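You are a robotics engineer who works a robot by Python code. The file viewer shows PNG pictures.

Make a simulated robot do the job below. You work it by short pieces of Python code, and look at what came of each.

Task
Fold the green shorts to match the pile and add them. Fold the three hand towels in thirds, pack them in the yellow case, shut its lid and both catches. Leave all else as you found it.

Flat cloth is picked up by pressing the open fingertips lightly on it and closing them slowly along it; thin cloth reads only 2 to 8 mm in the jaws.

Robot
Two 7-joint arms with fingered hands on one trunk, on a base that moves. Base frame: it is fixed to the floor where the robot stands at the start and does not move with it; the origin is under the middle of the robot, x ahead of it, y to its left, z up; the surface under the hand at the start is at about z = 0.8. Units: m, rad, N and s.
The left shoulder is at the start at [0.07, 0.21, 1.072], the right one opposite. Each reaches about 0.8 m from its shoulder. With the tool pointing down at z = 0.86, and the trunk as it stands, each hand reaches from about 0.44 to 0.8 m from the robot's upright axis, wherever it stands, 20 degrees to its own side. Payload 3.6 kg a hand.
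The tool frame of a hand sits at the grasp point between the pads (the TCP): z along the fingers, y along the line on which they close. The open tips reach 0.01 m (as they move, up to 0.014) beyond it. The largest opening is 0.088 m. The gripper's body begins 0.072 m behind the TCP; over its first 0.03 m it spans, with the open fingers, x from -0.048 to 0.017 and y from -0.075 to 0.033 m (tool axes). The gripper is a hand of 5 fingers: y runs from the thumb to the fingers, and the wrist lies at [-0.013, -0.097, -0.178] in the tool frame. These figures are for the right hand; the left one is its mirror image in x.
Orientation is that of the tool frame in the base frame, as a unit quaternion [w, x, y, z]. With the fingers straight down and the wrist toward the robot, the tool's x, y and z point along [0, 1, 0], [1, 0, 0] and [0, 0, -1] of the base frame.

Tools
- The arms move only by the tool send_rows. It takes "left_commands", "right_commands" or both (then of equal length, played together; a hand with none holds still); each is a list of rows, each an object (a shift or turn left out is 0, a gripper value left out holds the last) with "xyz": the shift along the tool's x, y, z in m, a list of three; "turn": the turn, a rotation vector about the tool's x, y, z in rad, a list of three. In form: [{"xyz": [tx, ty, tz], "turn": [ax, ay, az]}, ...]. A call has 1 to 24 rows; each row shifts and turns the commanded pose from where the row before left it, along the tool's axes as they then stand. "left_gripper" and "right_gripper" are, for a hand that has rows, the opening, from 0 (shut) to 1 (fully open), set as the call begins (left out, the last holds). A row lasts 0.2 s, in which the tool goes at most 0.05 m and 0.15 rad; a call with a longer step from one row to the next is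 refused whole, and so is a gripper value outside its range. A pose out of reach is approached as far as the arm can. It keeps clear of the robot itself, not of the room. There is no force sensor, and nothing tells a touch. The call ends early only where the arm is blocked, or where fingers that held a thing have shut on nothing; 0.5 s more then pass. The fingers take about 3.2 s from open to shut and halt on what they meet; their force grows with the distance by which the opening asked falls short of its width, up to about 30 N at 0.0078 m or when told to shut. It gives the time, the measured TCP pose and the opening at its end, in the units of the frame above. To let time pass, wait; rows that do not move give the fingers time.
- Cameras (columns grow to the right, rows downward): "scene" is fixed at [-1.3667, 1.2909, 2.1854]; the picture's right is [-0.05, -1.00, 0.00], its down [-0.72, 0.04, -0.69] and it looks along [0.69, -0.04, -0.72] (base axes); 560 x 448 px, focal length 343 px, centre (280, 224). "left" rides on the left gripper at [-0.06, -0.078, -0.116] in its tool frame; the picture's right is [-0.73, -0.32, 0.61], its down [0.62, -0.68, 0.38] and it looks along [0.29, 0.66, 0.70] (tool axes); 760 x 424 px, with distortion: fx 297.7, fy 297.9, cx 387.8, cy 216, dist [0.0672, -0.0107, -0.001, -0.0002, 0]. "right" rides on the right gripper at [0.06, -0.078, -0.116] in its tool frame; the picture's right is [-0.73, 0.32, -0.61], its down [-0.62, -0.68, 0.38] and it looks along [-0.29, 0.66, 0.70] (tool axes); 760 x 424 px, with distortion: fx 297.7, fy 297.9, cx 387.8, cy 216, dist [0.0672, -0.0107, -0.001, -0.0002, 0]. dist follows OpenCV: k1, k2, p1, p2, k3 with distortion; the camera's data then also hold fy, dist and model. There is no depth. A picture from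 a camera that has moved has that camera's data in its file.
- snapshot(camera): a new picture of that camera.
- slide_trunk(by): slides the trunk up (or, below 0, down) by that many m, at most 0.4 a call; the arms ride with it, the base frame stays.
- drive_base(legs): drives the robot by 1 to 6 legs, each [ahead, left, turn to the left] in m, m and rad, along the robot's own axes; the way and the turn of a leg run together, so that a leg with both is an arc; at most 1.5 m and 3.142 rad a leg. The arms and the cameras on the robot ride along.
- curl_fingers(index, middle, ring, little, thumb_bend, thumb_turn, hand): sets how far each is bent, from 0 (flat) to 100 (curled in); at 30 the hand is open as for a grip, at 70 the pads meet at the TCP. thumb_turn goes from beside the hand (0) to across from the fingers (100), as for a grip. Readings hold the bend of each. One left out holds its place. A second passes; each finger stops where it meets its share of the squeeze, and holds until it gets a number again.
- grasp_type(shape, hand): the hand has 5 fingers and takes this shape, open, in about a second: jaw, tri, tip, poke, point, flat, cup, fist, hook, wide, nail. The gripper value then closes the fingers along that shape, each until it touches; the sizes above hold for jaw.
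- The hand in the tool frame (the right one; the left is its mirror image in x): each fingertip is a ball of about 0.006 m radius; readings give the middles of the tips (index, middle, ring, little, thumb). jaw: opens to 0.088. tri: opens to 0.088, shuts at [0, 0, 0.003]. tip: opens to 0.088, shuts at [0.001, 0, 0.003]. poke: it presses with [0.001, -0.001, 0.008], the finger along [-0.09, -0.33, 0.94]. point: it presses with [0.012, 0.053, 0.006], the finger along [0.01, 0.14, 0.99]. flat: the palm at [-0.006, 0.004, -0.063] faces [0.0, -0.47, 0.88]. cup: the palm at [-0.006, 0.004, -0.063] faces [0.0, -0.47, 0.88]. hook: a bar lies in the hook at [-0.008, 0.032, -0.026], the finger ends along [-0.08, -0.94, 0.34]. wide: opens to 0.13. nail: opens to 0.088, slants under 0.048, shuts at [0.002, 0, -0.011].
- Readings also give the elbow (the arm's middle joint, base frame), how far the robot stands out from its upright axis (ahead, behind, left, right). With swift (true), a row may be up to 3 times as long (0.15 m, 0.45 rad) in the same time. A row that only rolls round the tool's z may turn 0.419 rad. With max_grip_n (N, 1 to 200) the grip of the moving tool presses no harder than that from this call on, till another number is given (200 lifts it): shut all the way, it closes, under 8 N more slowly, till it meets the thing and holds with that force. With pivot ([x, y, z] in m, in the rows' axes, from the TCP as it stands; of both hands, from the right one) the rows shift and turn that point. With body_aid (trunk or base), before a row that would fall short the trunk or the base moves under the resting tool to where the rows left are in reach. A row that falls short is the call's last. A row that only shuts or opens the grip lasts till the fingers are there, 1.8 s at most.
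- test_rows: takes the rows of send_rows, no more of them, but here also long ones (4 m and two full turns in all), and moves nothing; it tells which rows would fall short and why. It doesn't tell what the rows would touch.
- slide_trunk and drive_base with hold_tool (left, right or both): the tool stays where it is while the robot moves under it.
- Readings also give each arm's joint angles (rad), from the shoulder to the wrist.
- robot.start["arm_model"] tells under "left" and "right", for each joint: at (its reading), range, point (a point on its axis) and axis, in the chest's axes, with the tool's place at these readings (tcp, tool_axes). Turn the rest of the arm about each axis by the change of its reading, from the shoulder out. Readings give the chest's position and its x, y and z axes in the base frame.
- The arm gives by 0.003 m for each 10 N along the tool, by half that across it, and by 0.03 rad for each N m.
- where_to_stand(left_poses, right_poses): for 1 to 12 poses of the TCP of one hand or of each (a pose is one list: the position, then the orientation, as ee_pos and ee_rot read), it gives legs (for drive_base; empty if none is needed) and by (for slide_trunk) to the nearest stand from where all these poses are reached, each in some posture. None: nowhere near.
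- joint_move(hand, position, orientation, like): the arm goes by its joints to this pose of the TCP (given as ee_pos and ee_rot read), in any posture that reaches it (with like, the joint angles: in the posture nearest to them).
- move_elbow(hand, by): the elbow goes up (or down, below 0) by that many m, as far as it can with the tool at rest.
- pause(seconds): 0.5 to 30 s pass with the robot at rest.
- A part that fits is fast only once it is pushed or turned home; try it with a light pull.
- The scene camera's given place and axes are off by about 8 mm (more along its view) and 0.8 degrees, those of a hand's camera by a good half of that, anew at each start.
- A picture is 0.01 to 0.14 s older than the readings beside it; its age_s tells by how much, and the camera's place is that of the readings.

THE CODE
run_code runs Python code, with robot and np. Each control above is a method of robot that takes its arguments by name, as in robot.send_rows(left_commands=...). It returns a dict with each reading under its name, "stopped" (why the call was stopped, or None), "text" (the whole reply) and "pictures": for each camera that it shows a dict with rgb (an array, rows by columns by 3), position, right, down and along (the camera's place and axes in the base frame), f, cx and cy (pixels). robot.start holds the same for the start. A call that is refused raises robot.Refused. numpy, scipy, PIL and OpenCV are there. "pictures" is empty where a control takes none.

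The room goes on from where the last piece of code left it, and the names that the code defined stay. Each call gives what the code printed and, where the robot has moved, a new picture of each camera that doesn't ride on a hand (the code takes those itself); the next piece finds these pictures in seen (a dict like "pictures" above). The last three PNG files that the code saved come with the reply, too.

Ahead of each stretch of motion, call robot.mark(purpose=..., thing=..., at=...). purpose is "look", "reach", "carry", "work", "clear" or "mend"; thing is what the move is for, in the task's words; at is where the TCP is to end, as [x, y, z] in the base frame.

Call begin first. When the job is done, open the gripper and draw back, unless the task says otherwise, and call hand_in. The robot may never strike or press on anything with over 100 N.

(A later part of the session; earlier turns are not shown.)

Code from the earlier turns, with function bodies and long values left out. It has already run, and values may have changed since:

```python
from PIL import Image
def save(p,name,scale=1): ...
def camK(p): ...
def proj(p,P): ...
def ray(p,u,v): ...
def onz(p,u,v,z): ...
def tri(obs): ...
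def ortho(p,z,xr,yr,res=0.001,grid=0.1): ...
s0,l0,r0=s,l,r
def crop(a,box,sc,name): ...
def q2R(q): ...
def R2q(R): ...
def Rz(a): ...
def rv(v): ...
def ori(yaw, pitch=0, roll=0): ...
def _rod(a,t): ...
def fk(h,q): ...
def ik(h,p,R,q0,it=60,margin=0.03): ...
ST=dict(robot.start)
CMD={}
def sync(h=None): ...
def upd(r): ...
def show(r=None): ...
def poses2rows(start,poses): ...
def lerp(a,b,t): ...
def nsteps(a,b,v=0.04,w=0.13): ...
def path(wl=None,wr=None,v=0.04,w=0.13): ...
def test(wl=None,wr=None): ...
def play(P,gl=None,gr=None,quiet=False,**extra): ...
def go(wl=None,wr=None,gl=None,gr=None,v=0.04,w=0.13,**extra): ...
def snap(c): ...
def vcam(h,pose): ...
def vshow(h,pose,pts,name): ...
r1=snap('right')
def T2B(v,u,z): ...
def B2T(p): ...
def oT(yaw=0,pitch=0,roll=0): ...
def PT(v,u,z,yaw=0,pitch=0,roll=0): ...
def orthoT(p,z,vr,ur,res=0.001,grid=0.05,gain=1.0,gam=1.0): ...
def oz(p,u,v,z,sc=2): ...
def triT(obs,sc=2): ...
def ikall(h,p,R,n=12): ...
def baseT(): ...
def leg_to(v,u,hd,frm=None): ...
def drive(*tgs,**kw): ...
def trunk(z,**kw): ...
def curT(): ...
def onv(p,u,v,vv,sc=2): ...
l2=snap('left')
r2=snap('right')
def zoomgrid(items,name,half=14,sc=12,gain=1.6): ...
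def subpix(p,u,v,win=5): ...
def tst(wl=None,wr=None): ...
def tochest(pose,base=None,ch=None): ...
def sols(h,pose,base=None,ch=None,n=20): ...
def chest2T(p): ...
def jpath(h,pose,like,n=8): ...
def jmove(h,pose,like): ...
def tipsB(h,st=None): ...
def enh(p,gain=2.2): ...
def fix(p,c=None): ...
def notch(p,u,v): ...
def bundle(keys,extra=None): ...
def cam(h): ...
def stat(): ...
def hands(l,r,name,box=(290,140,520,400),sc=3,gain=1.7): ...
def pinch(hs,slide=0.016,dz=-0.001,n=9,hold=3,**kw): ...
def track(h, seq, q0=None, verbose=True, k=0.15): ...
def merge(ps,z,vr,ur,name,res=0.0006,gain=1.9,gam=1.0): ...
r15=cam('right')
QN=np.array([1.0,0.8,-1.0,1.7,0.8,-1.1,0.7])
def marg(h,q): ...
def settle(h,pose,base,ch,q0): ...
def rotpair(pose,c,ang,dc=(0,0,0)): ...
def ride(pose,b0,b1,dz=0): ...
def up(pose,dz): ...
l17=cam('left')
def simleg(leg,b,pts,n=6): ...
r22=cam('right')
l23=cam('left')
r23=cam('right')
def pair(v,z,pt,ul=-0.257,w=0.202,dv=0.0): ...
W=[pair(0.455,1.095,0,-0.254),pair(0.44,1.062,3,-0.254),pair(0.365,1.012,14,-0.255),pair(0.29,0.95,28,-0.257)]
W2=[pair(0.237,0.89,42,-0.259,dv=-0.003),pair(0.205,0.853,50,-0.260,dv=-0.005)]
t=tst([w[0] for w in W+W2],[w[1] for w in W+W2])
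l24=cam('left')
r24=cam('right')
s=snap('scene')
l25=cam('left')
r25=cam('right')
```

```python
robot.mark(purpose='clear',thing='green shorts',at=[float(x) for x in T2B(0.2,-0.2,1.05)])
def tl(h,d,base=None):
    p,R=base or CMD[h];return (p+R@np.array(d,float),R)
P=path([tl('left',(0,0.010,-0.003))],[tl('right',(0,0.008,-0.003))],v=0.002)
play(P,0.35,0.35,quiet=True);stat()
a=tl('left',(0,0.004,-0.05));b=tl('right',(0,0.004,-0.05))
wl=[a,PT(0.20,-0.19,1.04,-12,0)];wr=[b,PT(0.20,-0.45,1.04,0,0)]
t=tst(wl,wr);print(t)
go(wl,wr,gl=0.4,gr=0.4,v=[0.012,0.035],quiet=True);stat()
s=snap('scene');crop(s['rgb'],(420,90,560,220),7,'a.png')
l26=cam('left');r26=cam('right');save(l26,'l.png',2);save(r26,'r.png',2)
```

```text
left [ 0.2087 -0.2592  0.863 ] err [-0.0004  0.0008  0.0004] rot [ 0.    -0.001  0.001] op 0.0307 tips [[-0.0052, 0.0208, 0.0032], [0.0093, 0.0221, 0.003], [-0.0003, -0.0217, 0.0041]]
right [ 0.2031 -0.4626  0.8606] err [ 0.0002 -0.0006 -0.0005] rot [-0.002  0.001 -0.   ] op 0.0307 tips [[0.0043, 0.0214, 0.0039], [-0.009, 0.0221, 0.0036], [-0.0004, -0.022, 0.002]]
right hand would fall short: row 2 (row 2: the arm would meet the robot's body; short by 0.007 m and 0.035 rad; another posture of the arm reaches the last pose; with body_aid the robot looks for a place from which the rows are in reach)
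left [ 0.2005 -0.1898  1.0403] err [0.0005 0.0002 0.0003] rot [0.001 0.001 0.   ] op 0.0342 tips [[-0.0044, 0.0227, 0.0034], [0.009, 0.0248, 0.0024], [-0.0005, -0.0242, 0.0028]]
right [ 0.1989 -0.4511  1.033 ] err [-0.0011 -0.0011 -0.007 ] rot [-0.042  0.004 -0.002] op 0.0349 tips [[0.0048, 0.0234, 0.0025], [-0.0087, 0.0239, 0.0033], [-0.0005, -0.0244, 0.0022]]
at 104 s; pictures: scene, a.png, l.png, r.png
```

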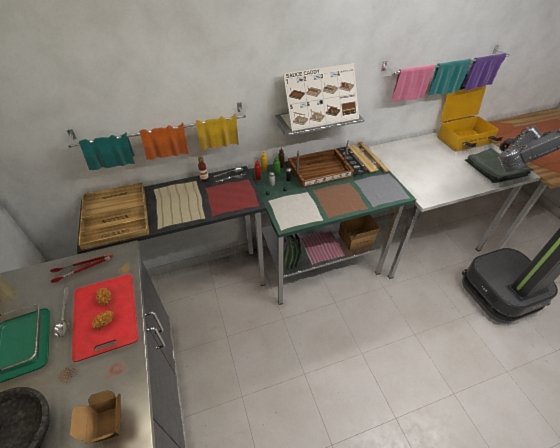

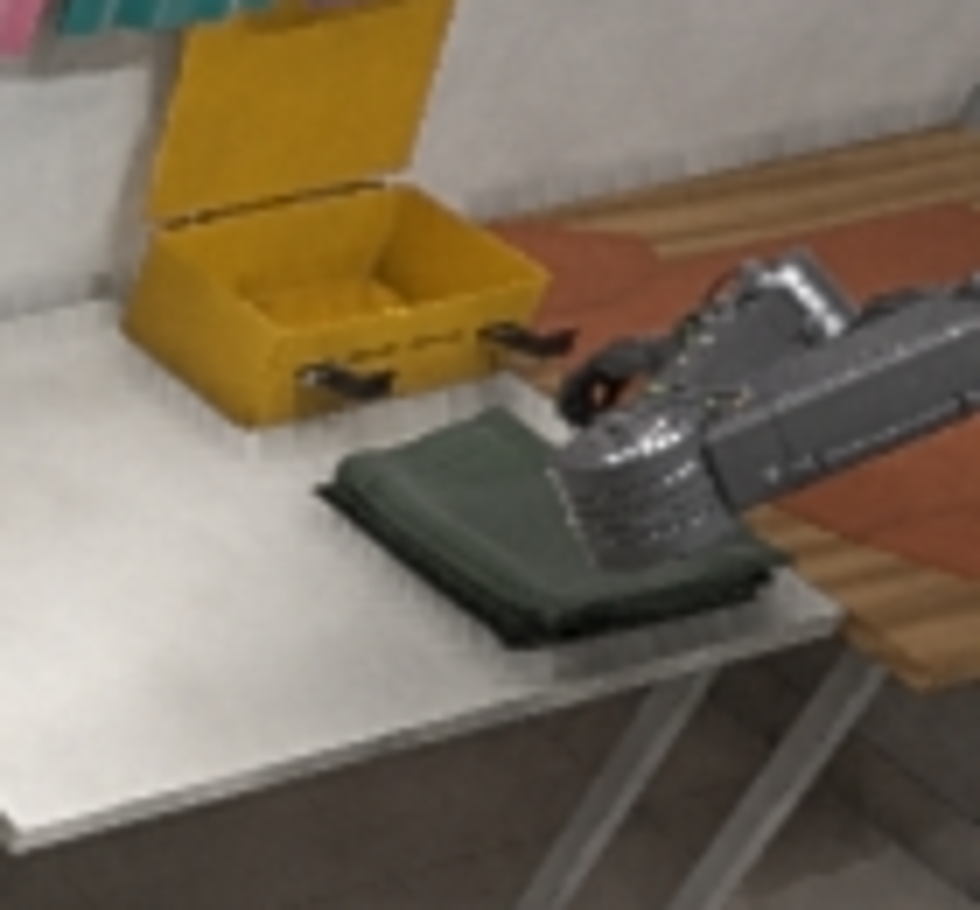

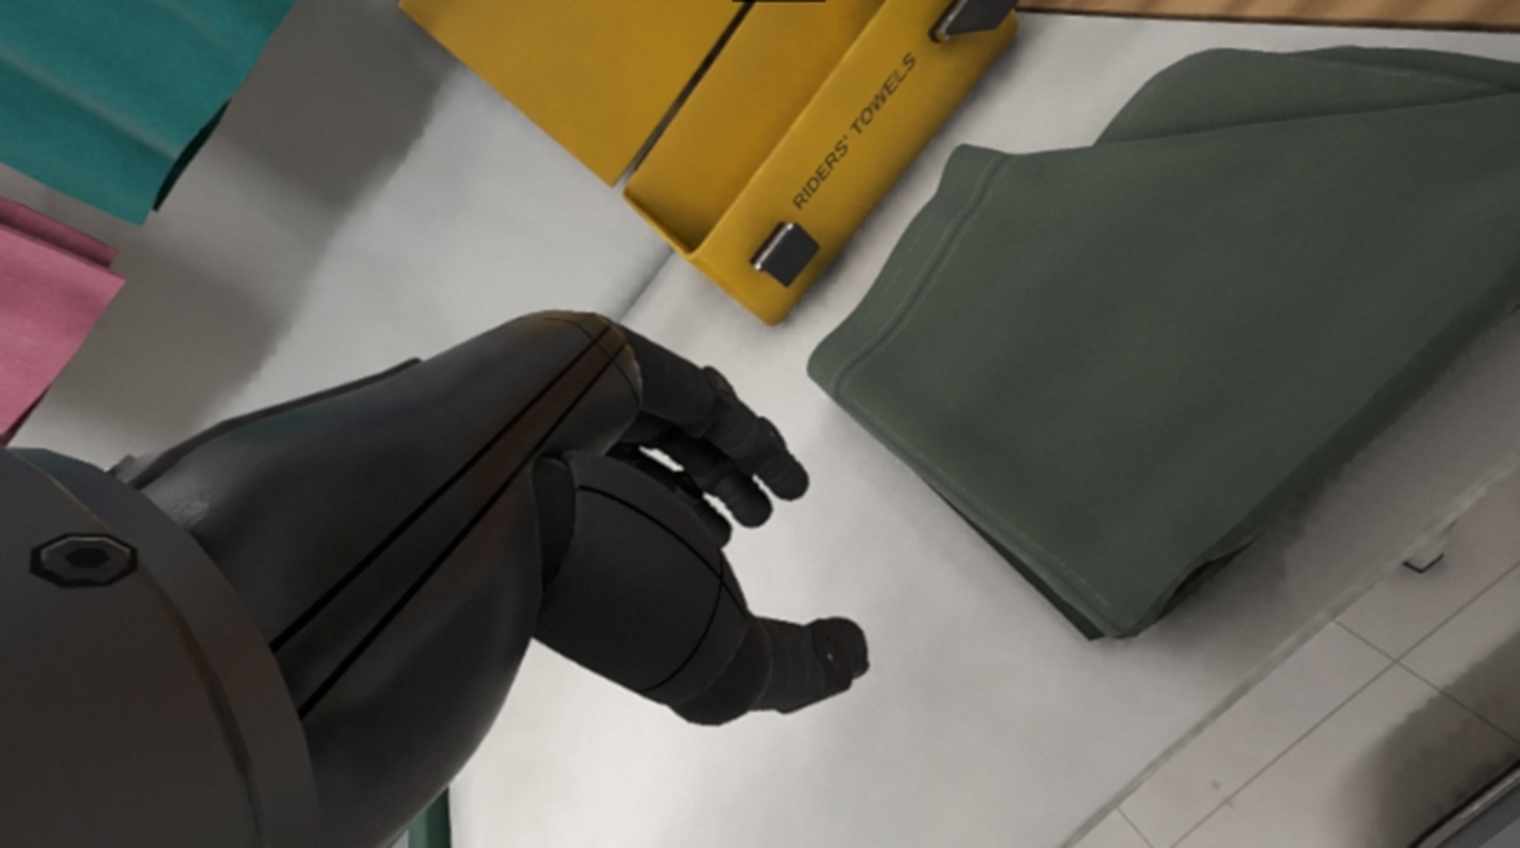

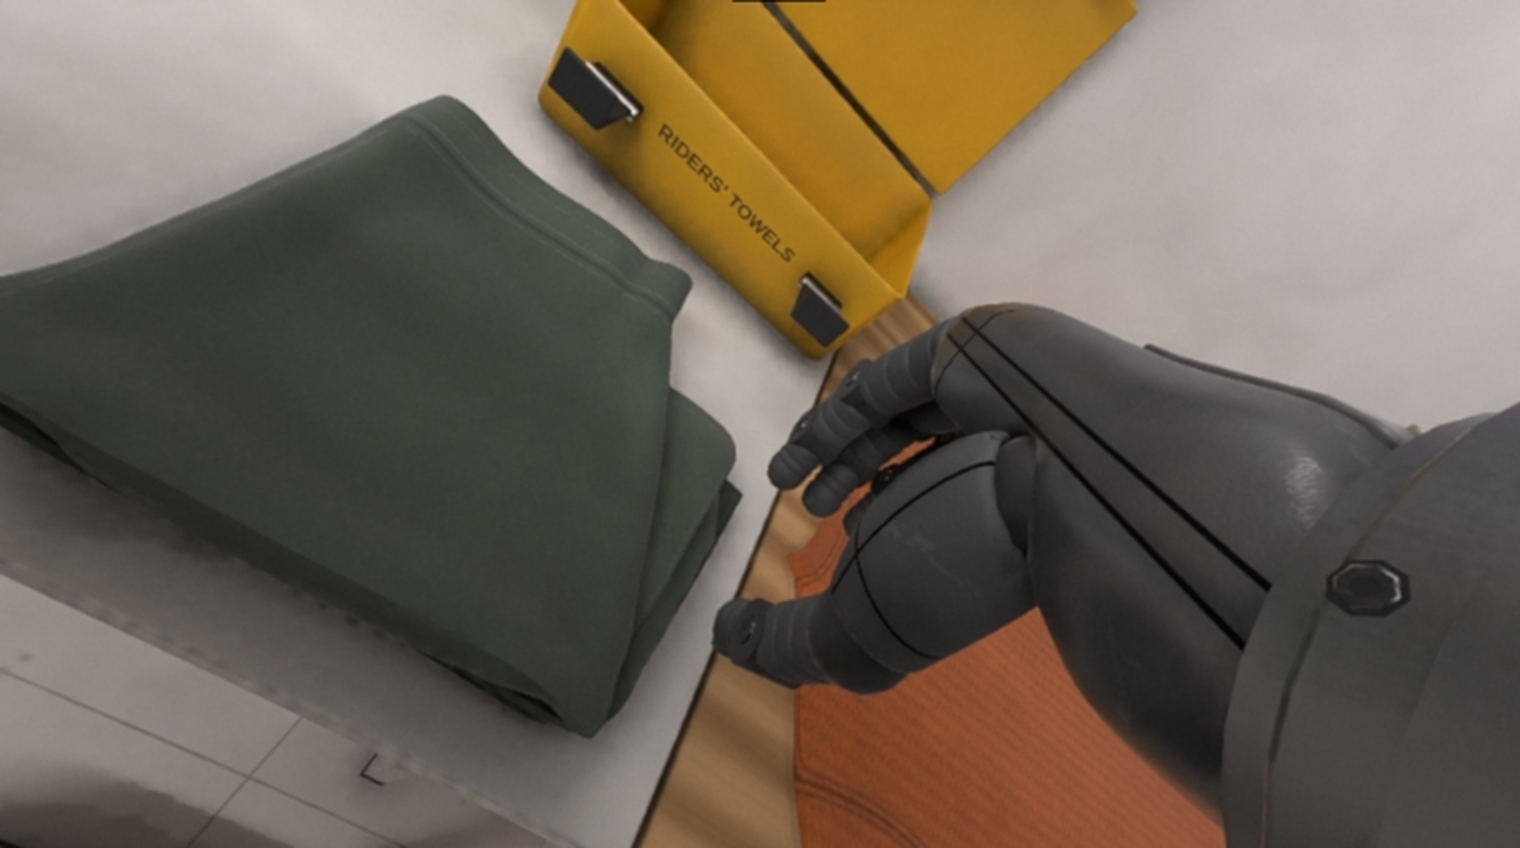

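```python
sync('right')
a=orthoT(l26,0.842,(0.12,0.52),(-0.6,-0.16),0.0006,gain=2.2);b=orthoT(r26,0.842,(0.12,0.52),(-0.6,-0.16),0.0006,gain=2.2)
c=orthoT(fix(r1),0.822,(0.12,0.52),(-0.6,-0.16),0.0006,gain=2.2);d=orthoT(r15,0.822,(0.12,0.52),(-0.6,-0.16),0.0006,gain=2.2)
Image.fromarray(np.vstack([np.hstack([a,b]),np.hstack([c,d])])).save('a.png')
crop(enh(r26,2.6),(290,110,400,380),5,'b.png');crop(enh(l26,2.6),(520,0,760,100),6,'c.png')
print('hem corner',triT([(l26,1205,50),(r26,735,445)]),'waist corner',triT([(l26,958,145),(r26,691,280)]),'spine',triT([(l26,810,362),(r26,443,96)]),'junction',triT([(l26,1092,146),(r26,669,386)]))
```

```text
hem corner (array([ 0.3545, -0.4806,  0.8716]), [0.0048, 0.0048]) waist corner (array([ 0.457 , -0.3972,  0.8695]), [0.0007, 0.0007]) spine (array([ 0.4425, -0.2201,  0.8572]), [0.0005, 0.0005]) junction (array([ 0.3815, -0.4293,  0.8511]), [0.0008, 0.0008])
at 104 s; pictures: a.png, b.png, c.png
```

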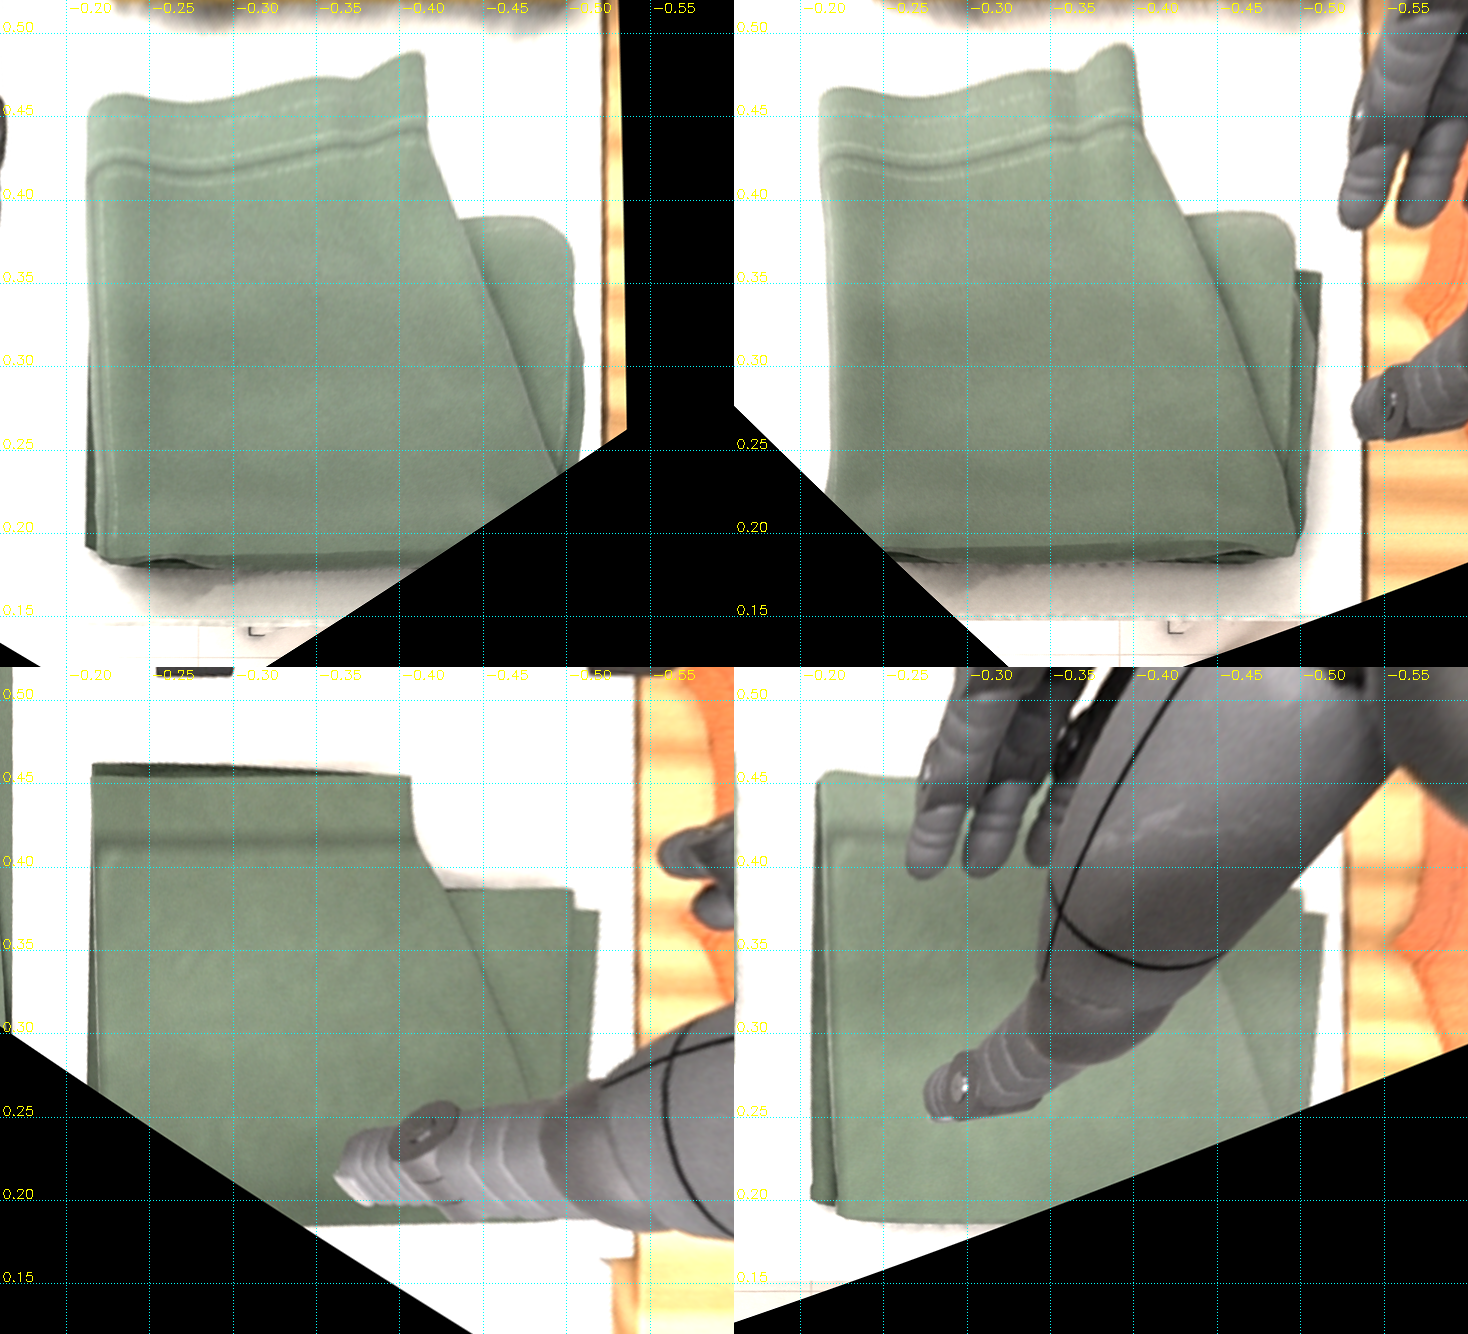

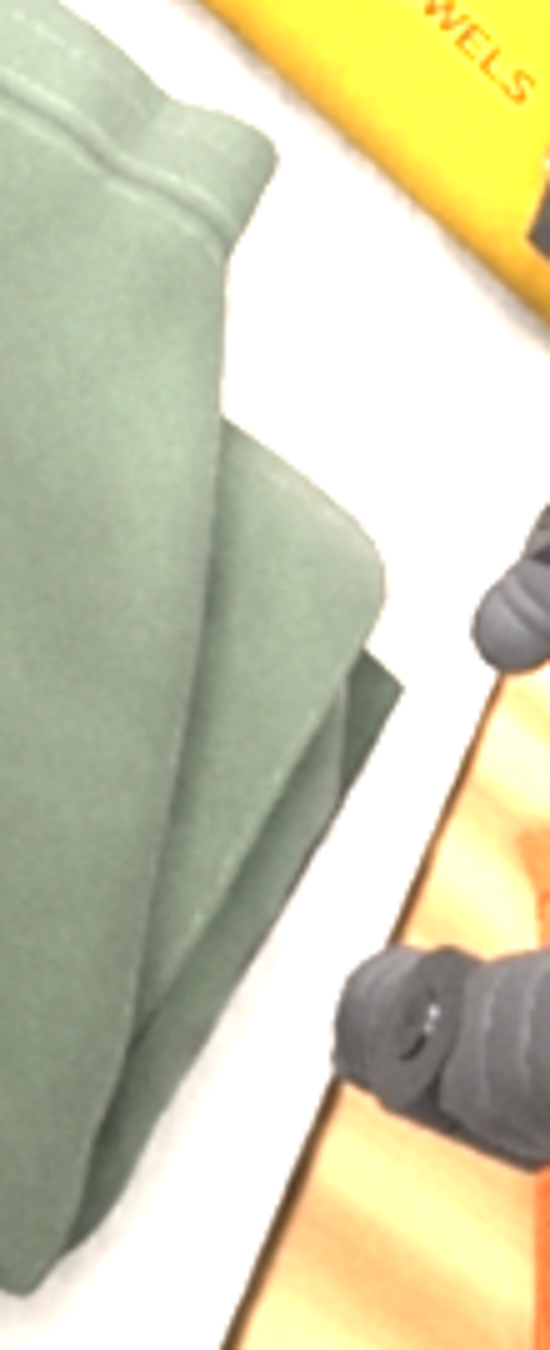

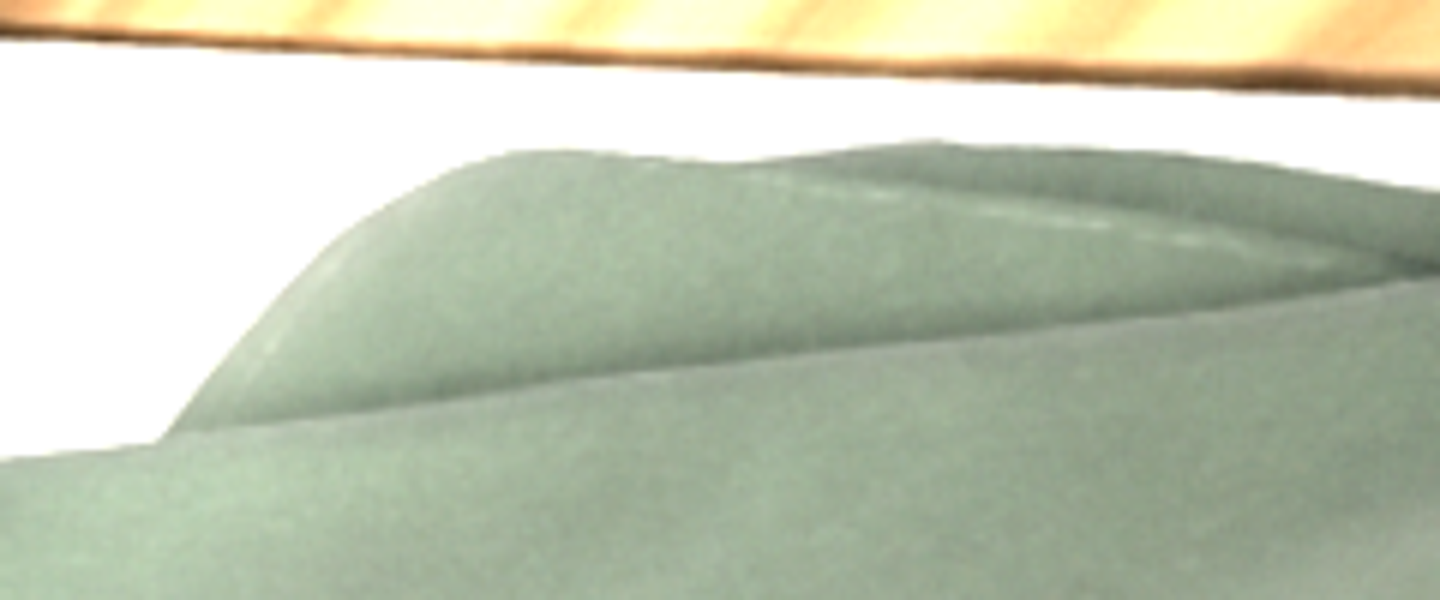

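```python
R1,R2=fix(r1),fix(r2)
print('BL',triT([(l23,773,300),(r23,542,53),(r22,681,41),(R2,562,232)]))
print('BR',triT([(r23,846,350),(r22,896,155),(R2,889,298)]))
print('floor BR',triT([(l23,1140,97),(r23,773,397),(r22,838,211),(R2,826,341),(R1,637,29)]))
print('floor BL',triT([(l23,845,356),(r23,514,163)]))
print('lid TL',triT([(l23,549,93),(r15,1040,-20)]),triT([(l23,549,93),(l24,627,140),(l25,750,243),(r25,638,59)]))
print('lid TR',triT([(r23,1075,162),(r24,963,169),(r25,835,265),(l25,965,25),(r15,1366,186)]))
print('lid BL',triT([(l23,759,290),(r23,557,36),(l24,773,302),(r24,560,77)]))
print('lid BR',triT([(r23,856,337),(r24,820,327),(r22,903,145)]))
print('tab',triT([(r25,735,137),(l25,818,155)]),triT([(r25,773,178),(l25,862,108)]))
a=orthoT(R2,0.912,(0.45,0.85),(-0.6,-0.16),0.0006,gain=1.3);b=orthoT(r22,0.912,(0.45,0.85),(-0.6,-0.16),0.0006,gain=1.3)
c=orthoT(R1,0.912,(0.45,0.85),(-0.6,-0.16),0.0006,gain=1.3);d=orthoT(r23,0.912,(0.45,0.85),(-0.6,-0.16),0.0006,gain=1.3)
Image.fromarray(np.vstack([np.hstack([a,b]),np.hstack([c,d])])).save('a.png')
Image.fromarray(orthoT(s,0.822,(0.1,0.9),(0.25,1.45),0.001)).save('b.png')
print('gray corner',triT([(fix(l0),934,654),(fix(l2),1206,526),(l17,887,543)]))
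```

```text
BL (array([ 0.7657, -0.2196,  0.9193]), [0.0022, 0.0015, 0.0019, 0.0026])
BR (array([ 0.776 , -0.5426,  0.9141]), [0.0014, 0.0012, 0.001])
floor BR (array([ 0.771 , -0.5385,  0.8095]), [0.0023, 0.0013, 0.0004, 0.0019, 0.0022])
floor BL (array([ 0.7668, -0.2268,  0.8116]), [0.0032, 0.0032])
lid TL (array([ 0.8976, -0.2094,  1.0664]), [0.044, 0.044]) (array([ 0.8128, -0.2185,  1.1276]), [0.0027, 0.0014, 0.0023, 0.0031])
lid TR (array([ 0.8208, -0.5434,  1.128 ]), [0.001, 0.0011, 0.0014, 0.0032, 0.0007])
lid BL (array([ 0.7822, -0.2172,  0.9251]), [0.0015, 0.0017, 0.002, 0.0013])
lid BR (array([ 0.7781, -0.5402,  0.9279]), [0.0014, 0.0018, 0.0018])
tab (array([ 0.8165, -0.3489,  1.1466]), [0.0033, 0.0033]) (array([ 0.7734, -0.412 ,  1.1307]), [0.0021, 0.0021])
gray corner (array([0.4844, 0.3694, 0.8217]), [0.0003, 0.0015, 0.0013])
at 104 s; pictures: a.png, b.png
```

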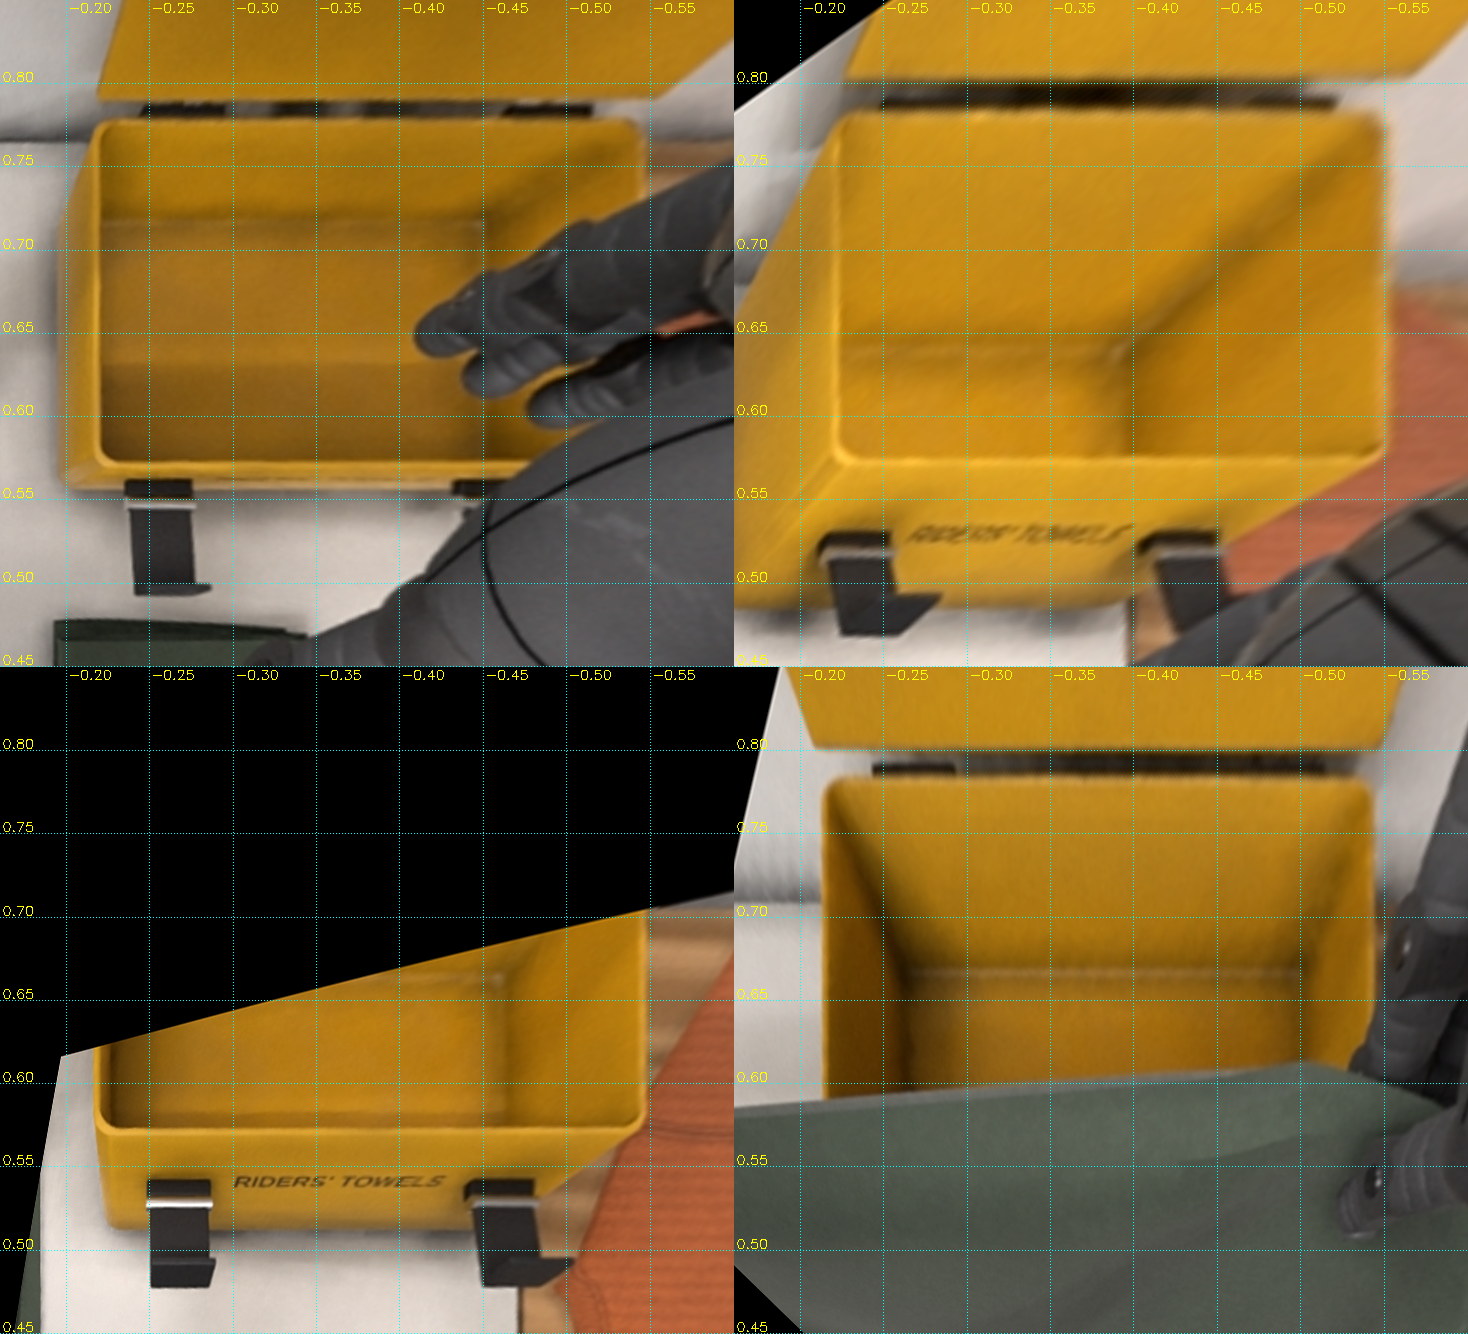

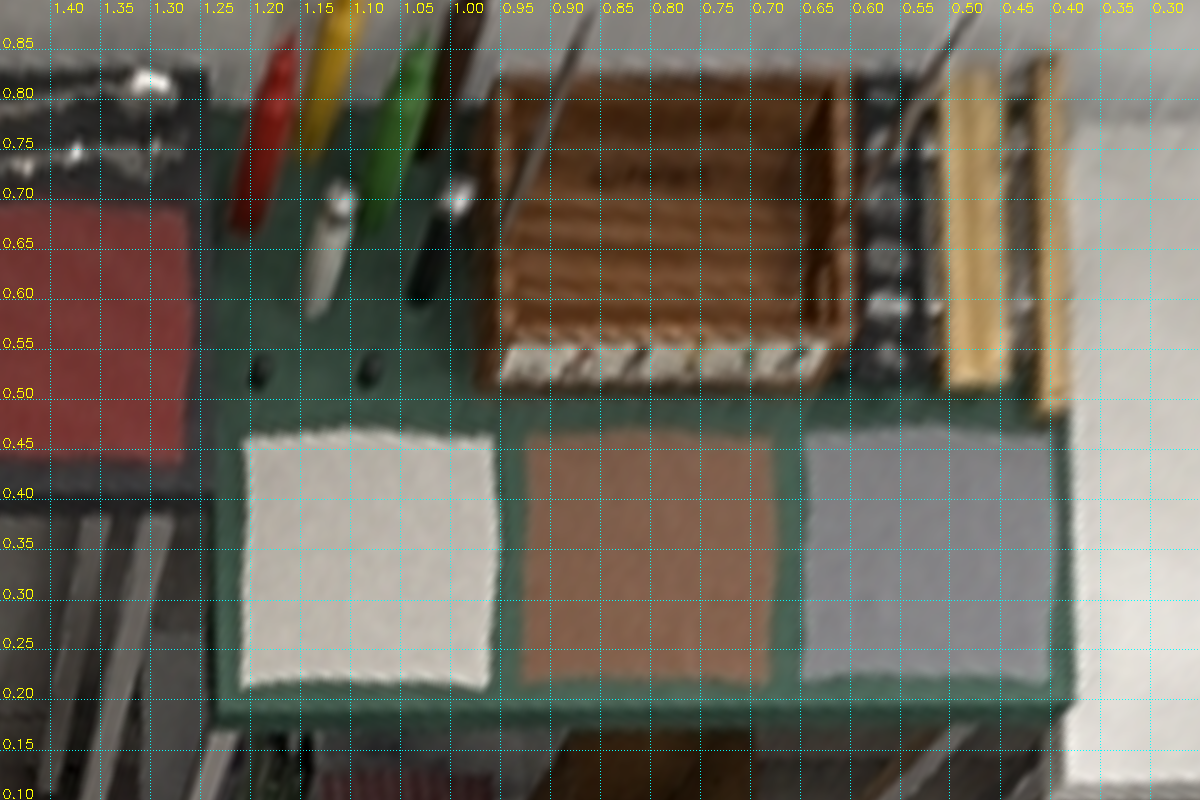

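```python
print('legs',oz(s,478,249,0,1),oz(s,497,255,0,1))
print(ST['left_joint angles'],ST['right_joint angles'],ST['left_elbow'],ST['right_elbow'])
robot.mark(purpose='reach',thing='hand towel (grey)',at=[float(x) for x in T2B(0.325,0.58,0.83)])
drive((-0.16,0.495,0));curT()
l27=cam('left');r27=cam('right');save(r27,'r.png',2)
def both(ps,z,vr,ur,name,res=0.0006,gain=1.5):
    Image.fromarray(np.hstack([orthoT(p,z,vr,ur,res,gain=gain) for p in ps])).save(name)
both([l27,r27],0.823,(0.18,0.6),(0.3,0.72),'a.png')
```

```text
legs [ 0.2153 -0.5033  0.    ] [ 0.115  -0.6057  0.    ]
[0.337, 0.984, -0.93, 2.409, 0.297, -1.3, 0.998] [-0.314, -0.148, -0.321, 2.365, -0.354, -1.405, 0.122] [-0.055, 0.089, 1.21] [-0.028, -0.537, 1.087]
legs [[ 0.02   0.846 -0.009]] now [-0.1579  0.4844 -0.3166] None
left [0.2191 0.6452 1.0397] open 0.0342
right [0.215  0.3831 1.0335] open 0.0349
at 109 s; pictures: scene, r.png, a.png
```

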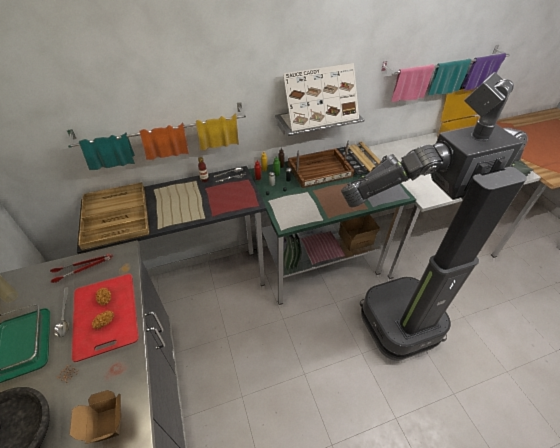

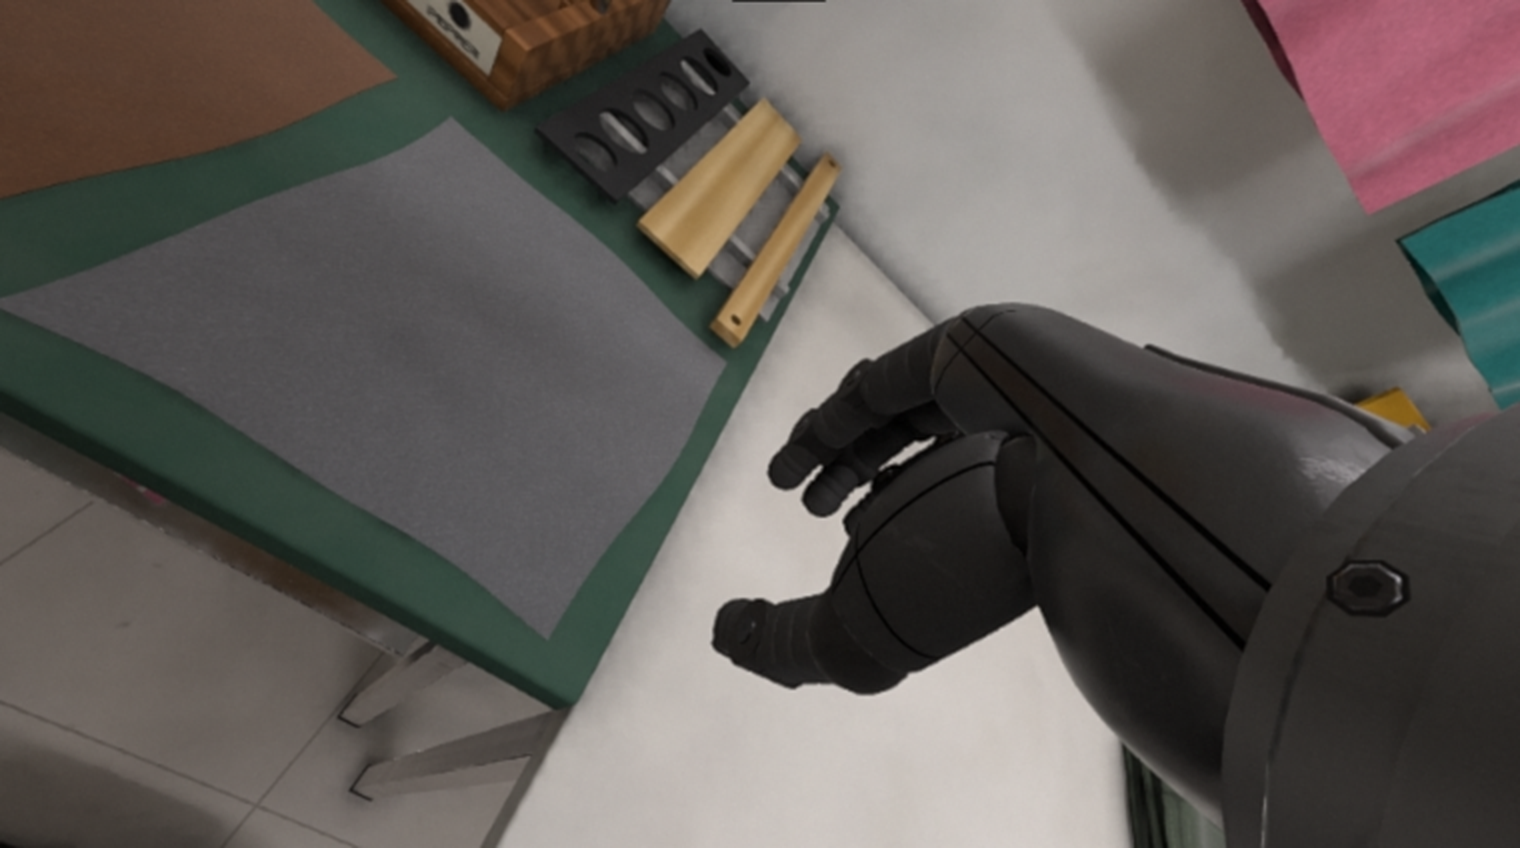

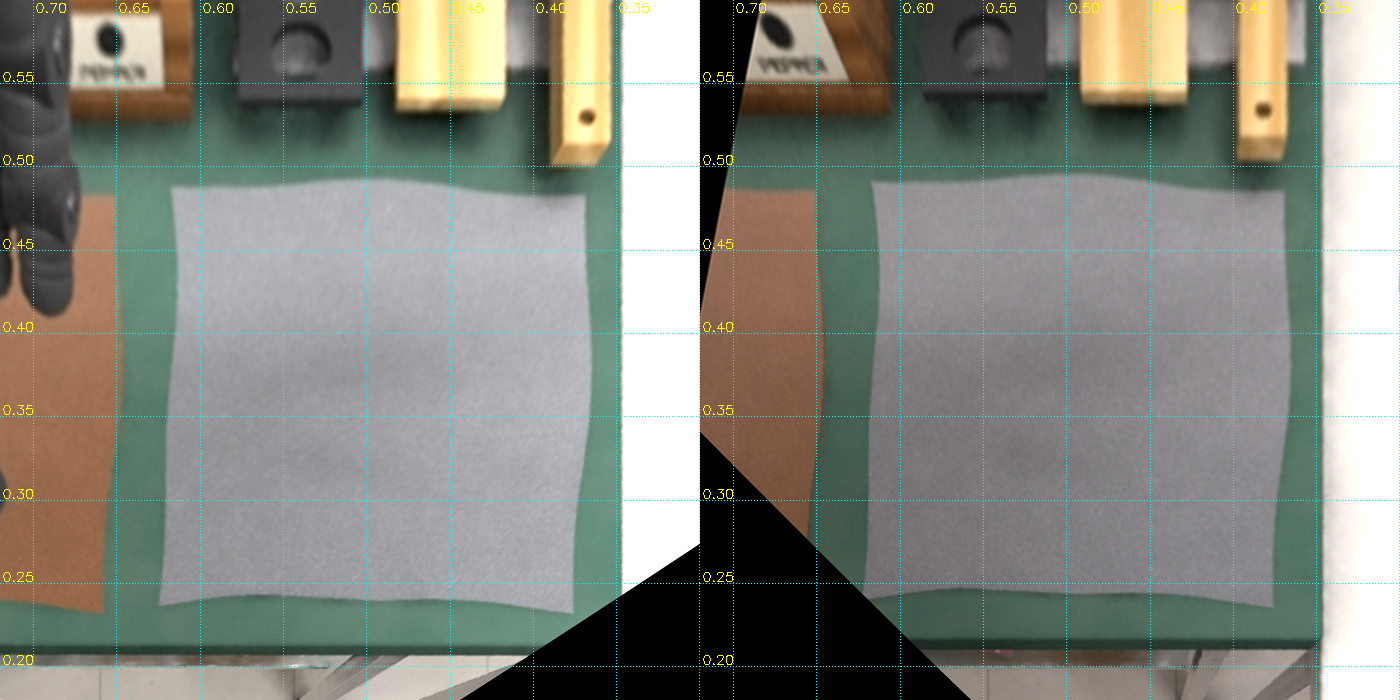

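```python
print('right leg foot',oz(r26,362,772,0),oz(r26,383,783,0),oz(l26,1405,563,0),oz(l26,1442,556,0),'left',oz(r27,351,792,0),oz(r27,372,799,0),'green',oz(r27,338,717,0))
def tpair(v,z,pt=0,uc=0.496,dv=0.0025,w=0.09): return PT(v+dv,uc+w,z,0,pt),PT(v-dv,uc-w,z,0,pt)
for ch in(1.2,1.26):
  b=tuple(baseT())
  for i,h in enumerate(('left','right')):
    q,e=settle(h,tpair(0.32,0.835)[i],b,ch,QN);print(ch,h,np.round(q,2),round(e,3))
    track(h,[(tpair(*a)[i],b,ch) for a in((0.40,0.92,25),(0.30,0.85,35),(0.40,0.835,0),(0.40,1.02,0))],q)
    for bc in((0.10,-0.23,0),(0.08,-0.2,-12)):
        q,e=settle(h,tpair(0.74,0.89,0,-0.381)[i],bc,ch,QN);print('   case',bc,np.round(q,2),round(e,3))
```

```text
right leg foot [ 0.2203 -0.507   0.    ] [ 0.2194 -0.5397  0.    ] [ 0.2236 -0.5116  0.    ] [ 0.2062 -0.5419  0.    ] left [0.2137 0.318  0.    ] [0.2159 0.2891 0.    ] green [0.28   0.3948 0.    ]
1.2 left [ 1.07  0.71 -1.62  1.98  0.42 -1.28  1.49] 0.0
   left [ 1.17  0.71 -1.63  1.98  0.05 -1.27  1.61] err 0.000 elbow [ 0.3   0.39 -0.1 ]
   left [ 0.68  0.74 -1.57  2.1  -0.59 -1.4   1.69] err 0.000 elbow [ 0.22  0.39 -0.19]
   left [ 0.96  0.58 -1.35  1.66  0.47 -1.2   1.19] err 0.000 elbow [ 0.29  0.35 -0.15]
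   left [ 1.55  0.67 -1.56  1.85  0.95 -1.35  1.26] err 0.000 elbow [ 0.33  0.38 -0.  ]
   case (0.1, -0.23, 0) [ 1.24 -0.02 -1.45  0.95  0.65 -1.14  1.12] 0.0
   case (0.08, -0.2, -12) [ 1.25  0.2  -1.46  1.06  0.67 -1.18  1.22] 0.0
1.2 right [ 1.27  0.59 -1.86  1.95  0.48 -1.26  1.68] 0.0
   right [ 1.38  0.58 -1.88  1.96  0.12 -1.32  1.8 ] err 0.000 elbow [ 0.33 -0.36 -0.06]
   right [ 0.55  0.64 -1.44  2.08 -0.63 -1.39  1.56] err 0.000 elbow [ 0.21 -0.37 -0.22]
   right [ 0.83  0.46 -1.17  1.64  0.36 -1.29  1.08] err 0.000 elbow [ 0.29 -0.32 -0.19]
   right [ 1.58  0.58 -1.59  1.83  0.95 -1.37  1.32] err 0.000 elbow [ 0.34 -0.36  0.  ]
   case (0.1, -0.23, 0) [ 1.06  0.74 -1.2   1.41  0.79 -1.02  0.74] 0.0
   case (0.08, -0.2, -12) [ 1.16  0.34 -1.18  0.96  0.87 -0.93  0.42] 0.0
1.26 left [ 0.74  0.64 -1.37  1.83  0.23 -1.22  1.33] 0.0
   left [ 0.79  0.65 -1.33  1.85 -0.16 -1.17  1.44] err 0.000 elbow [ 0.26  0.37 -0.18]
   left [ 0.41  0.67 -1.36  1.9  -0.77 -1.21  1.69] err 0.000 elbow [ 0.18  0.38 -0.23]
   left [ 0.77  0.5  -1.21  1.51  0.32 -1.1   1.1 ] err 0.000 elbow [ 0.27  0.33 -0.2 ]
   left [ 1.23  0.65 -1.35  1.83  0.73 -1.39  1.18] err 0.000 elbow [ 0.32  0.37 -0.08]
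   case (0.1, -0.23, 0) [ 1.09 -0.1  -1.34  0.78  0.49 -1.03  1.06] 0.0
   case (0.08, -0.2, -12) [ 1.08  0.12 -1.29  0.91  0.47 -1.1   1.14] 0.0
1.26 right [ 0.78  0.57 -1.43  1.81  0.22 -1.27  1.37] 0.0
   right [ 0.84  0.57 -1.41  1.83 -0.16 -1.23  1.48] err 0.000 elbow [ 0.28 -0.35 -0.18]
   right [ 0.44  0.59 -1.41  1.88 -0.76 -1.27  1.67] err 0.000 elbow [ 0.19 -0.36 -0.24]
   right [ 0.75  0.42 -1.2   1.49  0.28 -1.15  1.1 ] err 0.000 elbow [ 0.28 -0.31 -0.2 ]
   right [ 1.31  0.57 -1.44  1.81  0.74 -1.39  1.26] err 0.000 elbow [ 0.33 -0.35 -0.07]
   case (0.1, -0.23, 0) [ 0.93  0.67 -1.14  1.3   0.69 -0.92  0.71] 0.0
   case (0.08, -0.2, -12) [ 1.07  0.26 -1.15  0.78  0.83 -0.8   0.35] 0.0
at 109 s; pictures: none, as the robot has not moved
```

```python
trunk(1.24);curT()
W=[tpair(0.3215,0.875),tpair(0.3215,0.842),tpair(0.3215,0.834)]
t=tst([w[0] for w in W],[w[1] for w in W]);print(t)
if 'short' not in t:
    go([w[0] for w in W],[w[1] for w in W],gl=0.5,gr=0.5,v=[0.03,0.012,0.004],quiet=True);stat()
    print(ST['left_joint angles'],ST['right_joint angles'])
l28=cam('left');r28=cam('right');hands(l28,r28,'a.png');save(l28,'l.png',2)
```

```text
chest [-0.2789, 0.4246, 1.2398] None
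left [0.2191 0.6439 0.8979] open 0.0342
right [0.2152 0.3822 0.8915] open 0.0349
right hand would fall short: row 1 (row 1: the arm would meet the robot's body; short by 0.1 m and 0.052 rad; another posture of the arm reaches the last pose; with body_aid the robot looks for a place from which the rows are in reach)
at 111 s; pictures: scene, a.png, l.png
```

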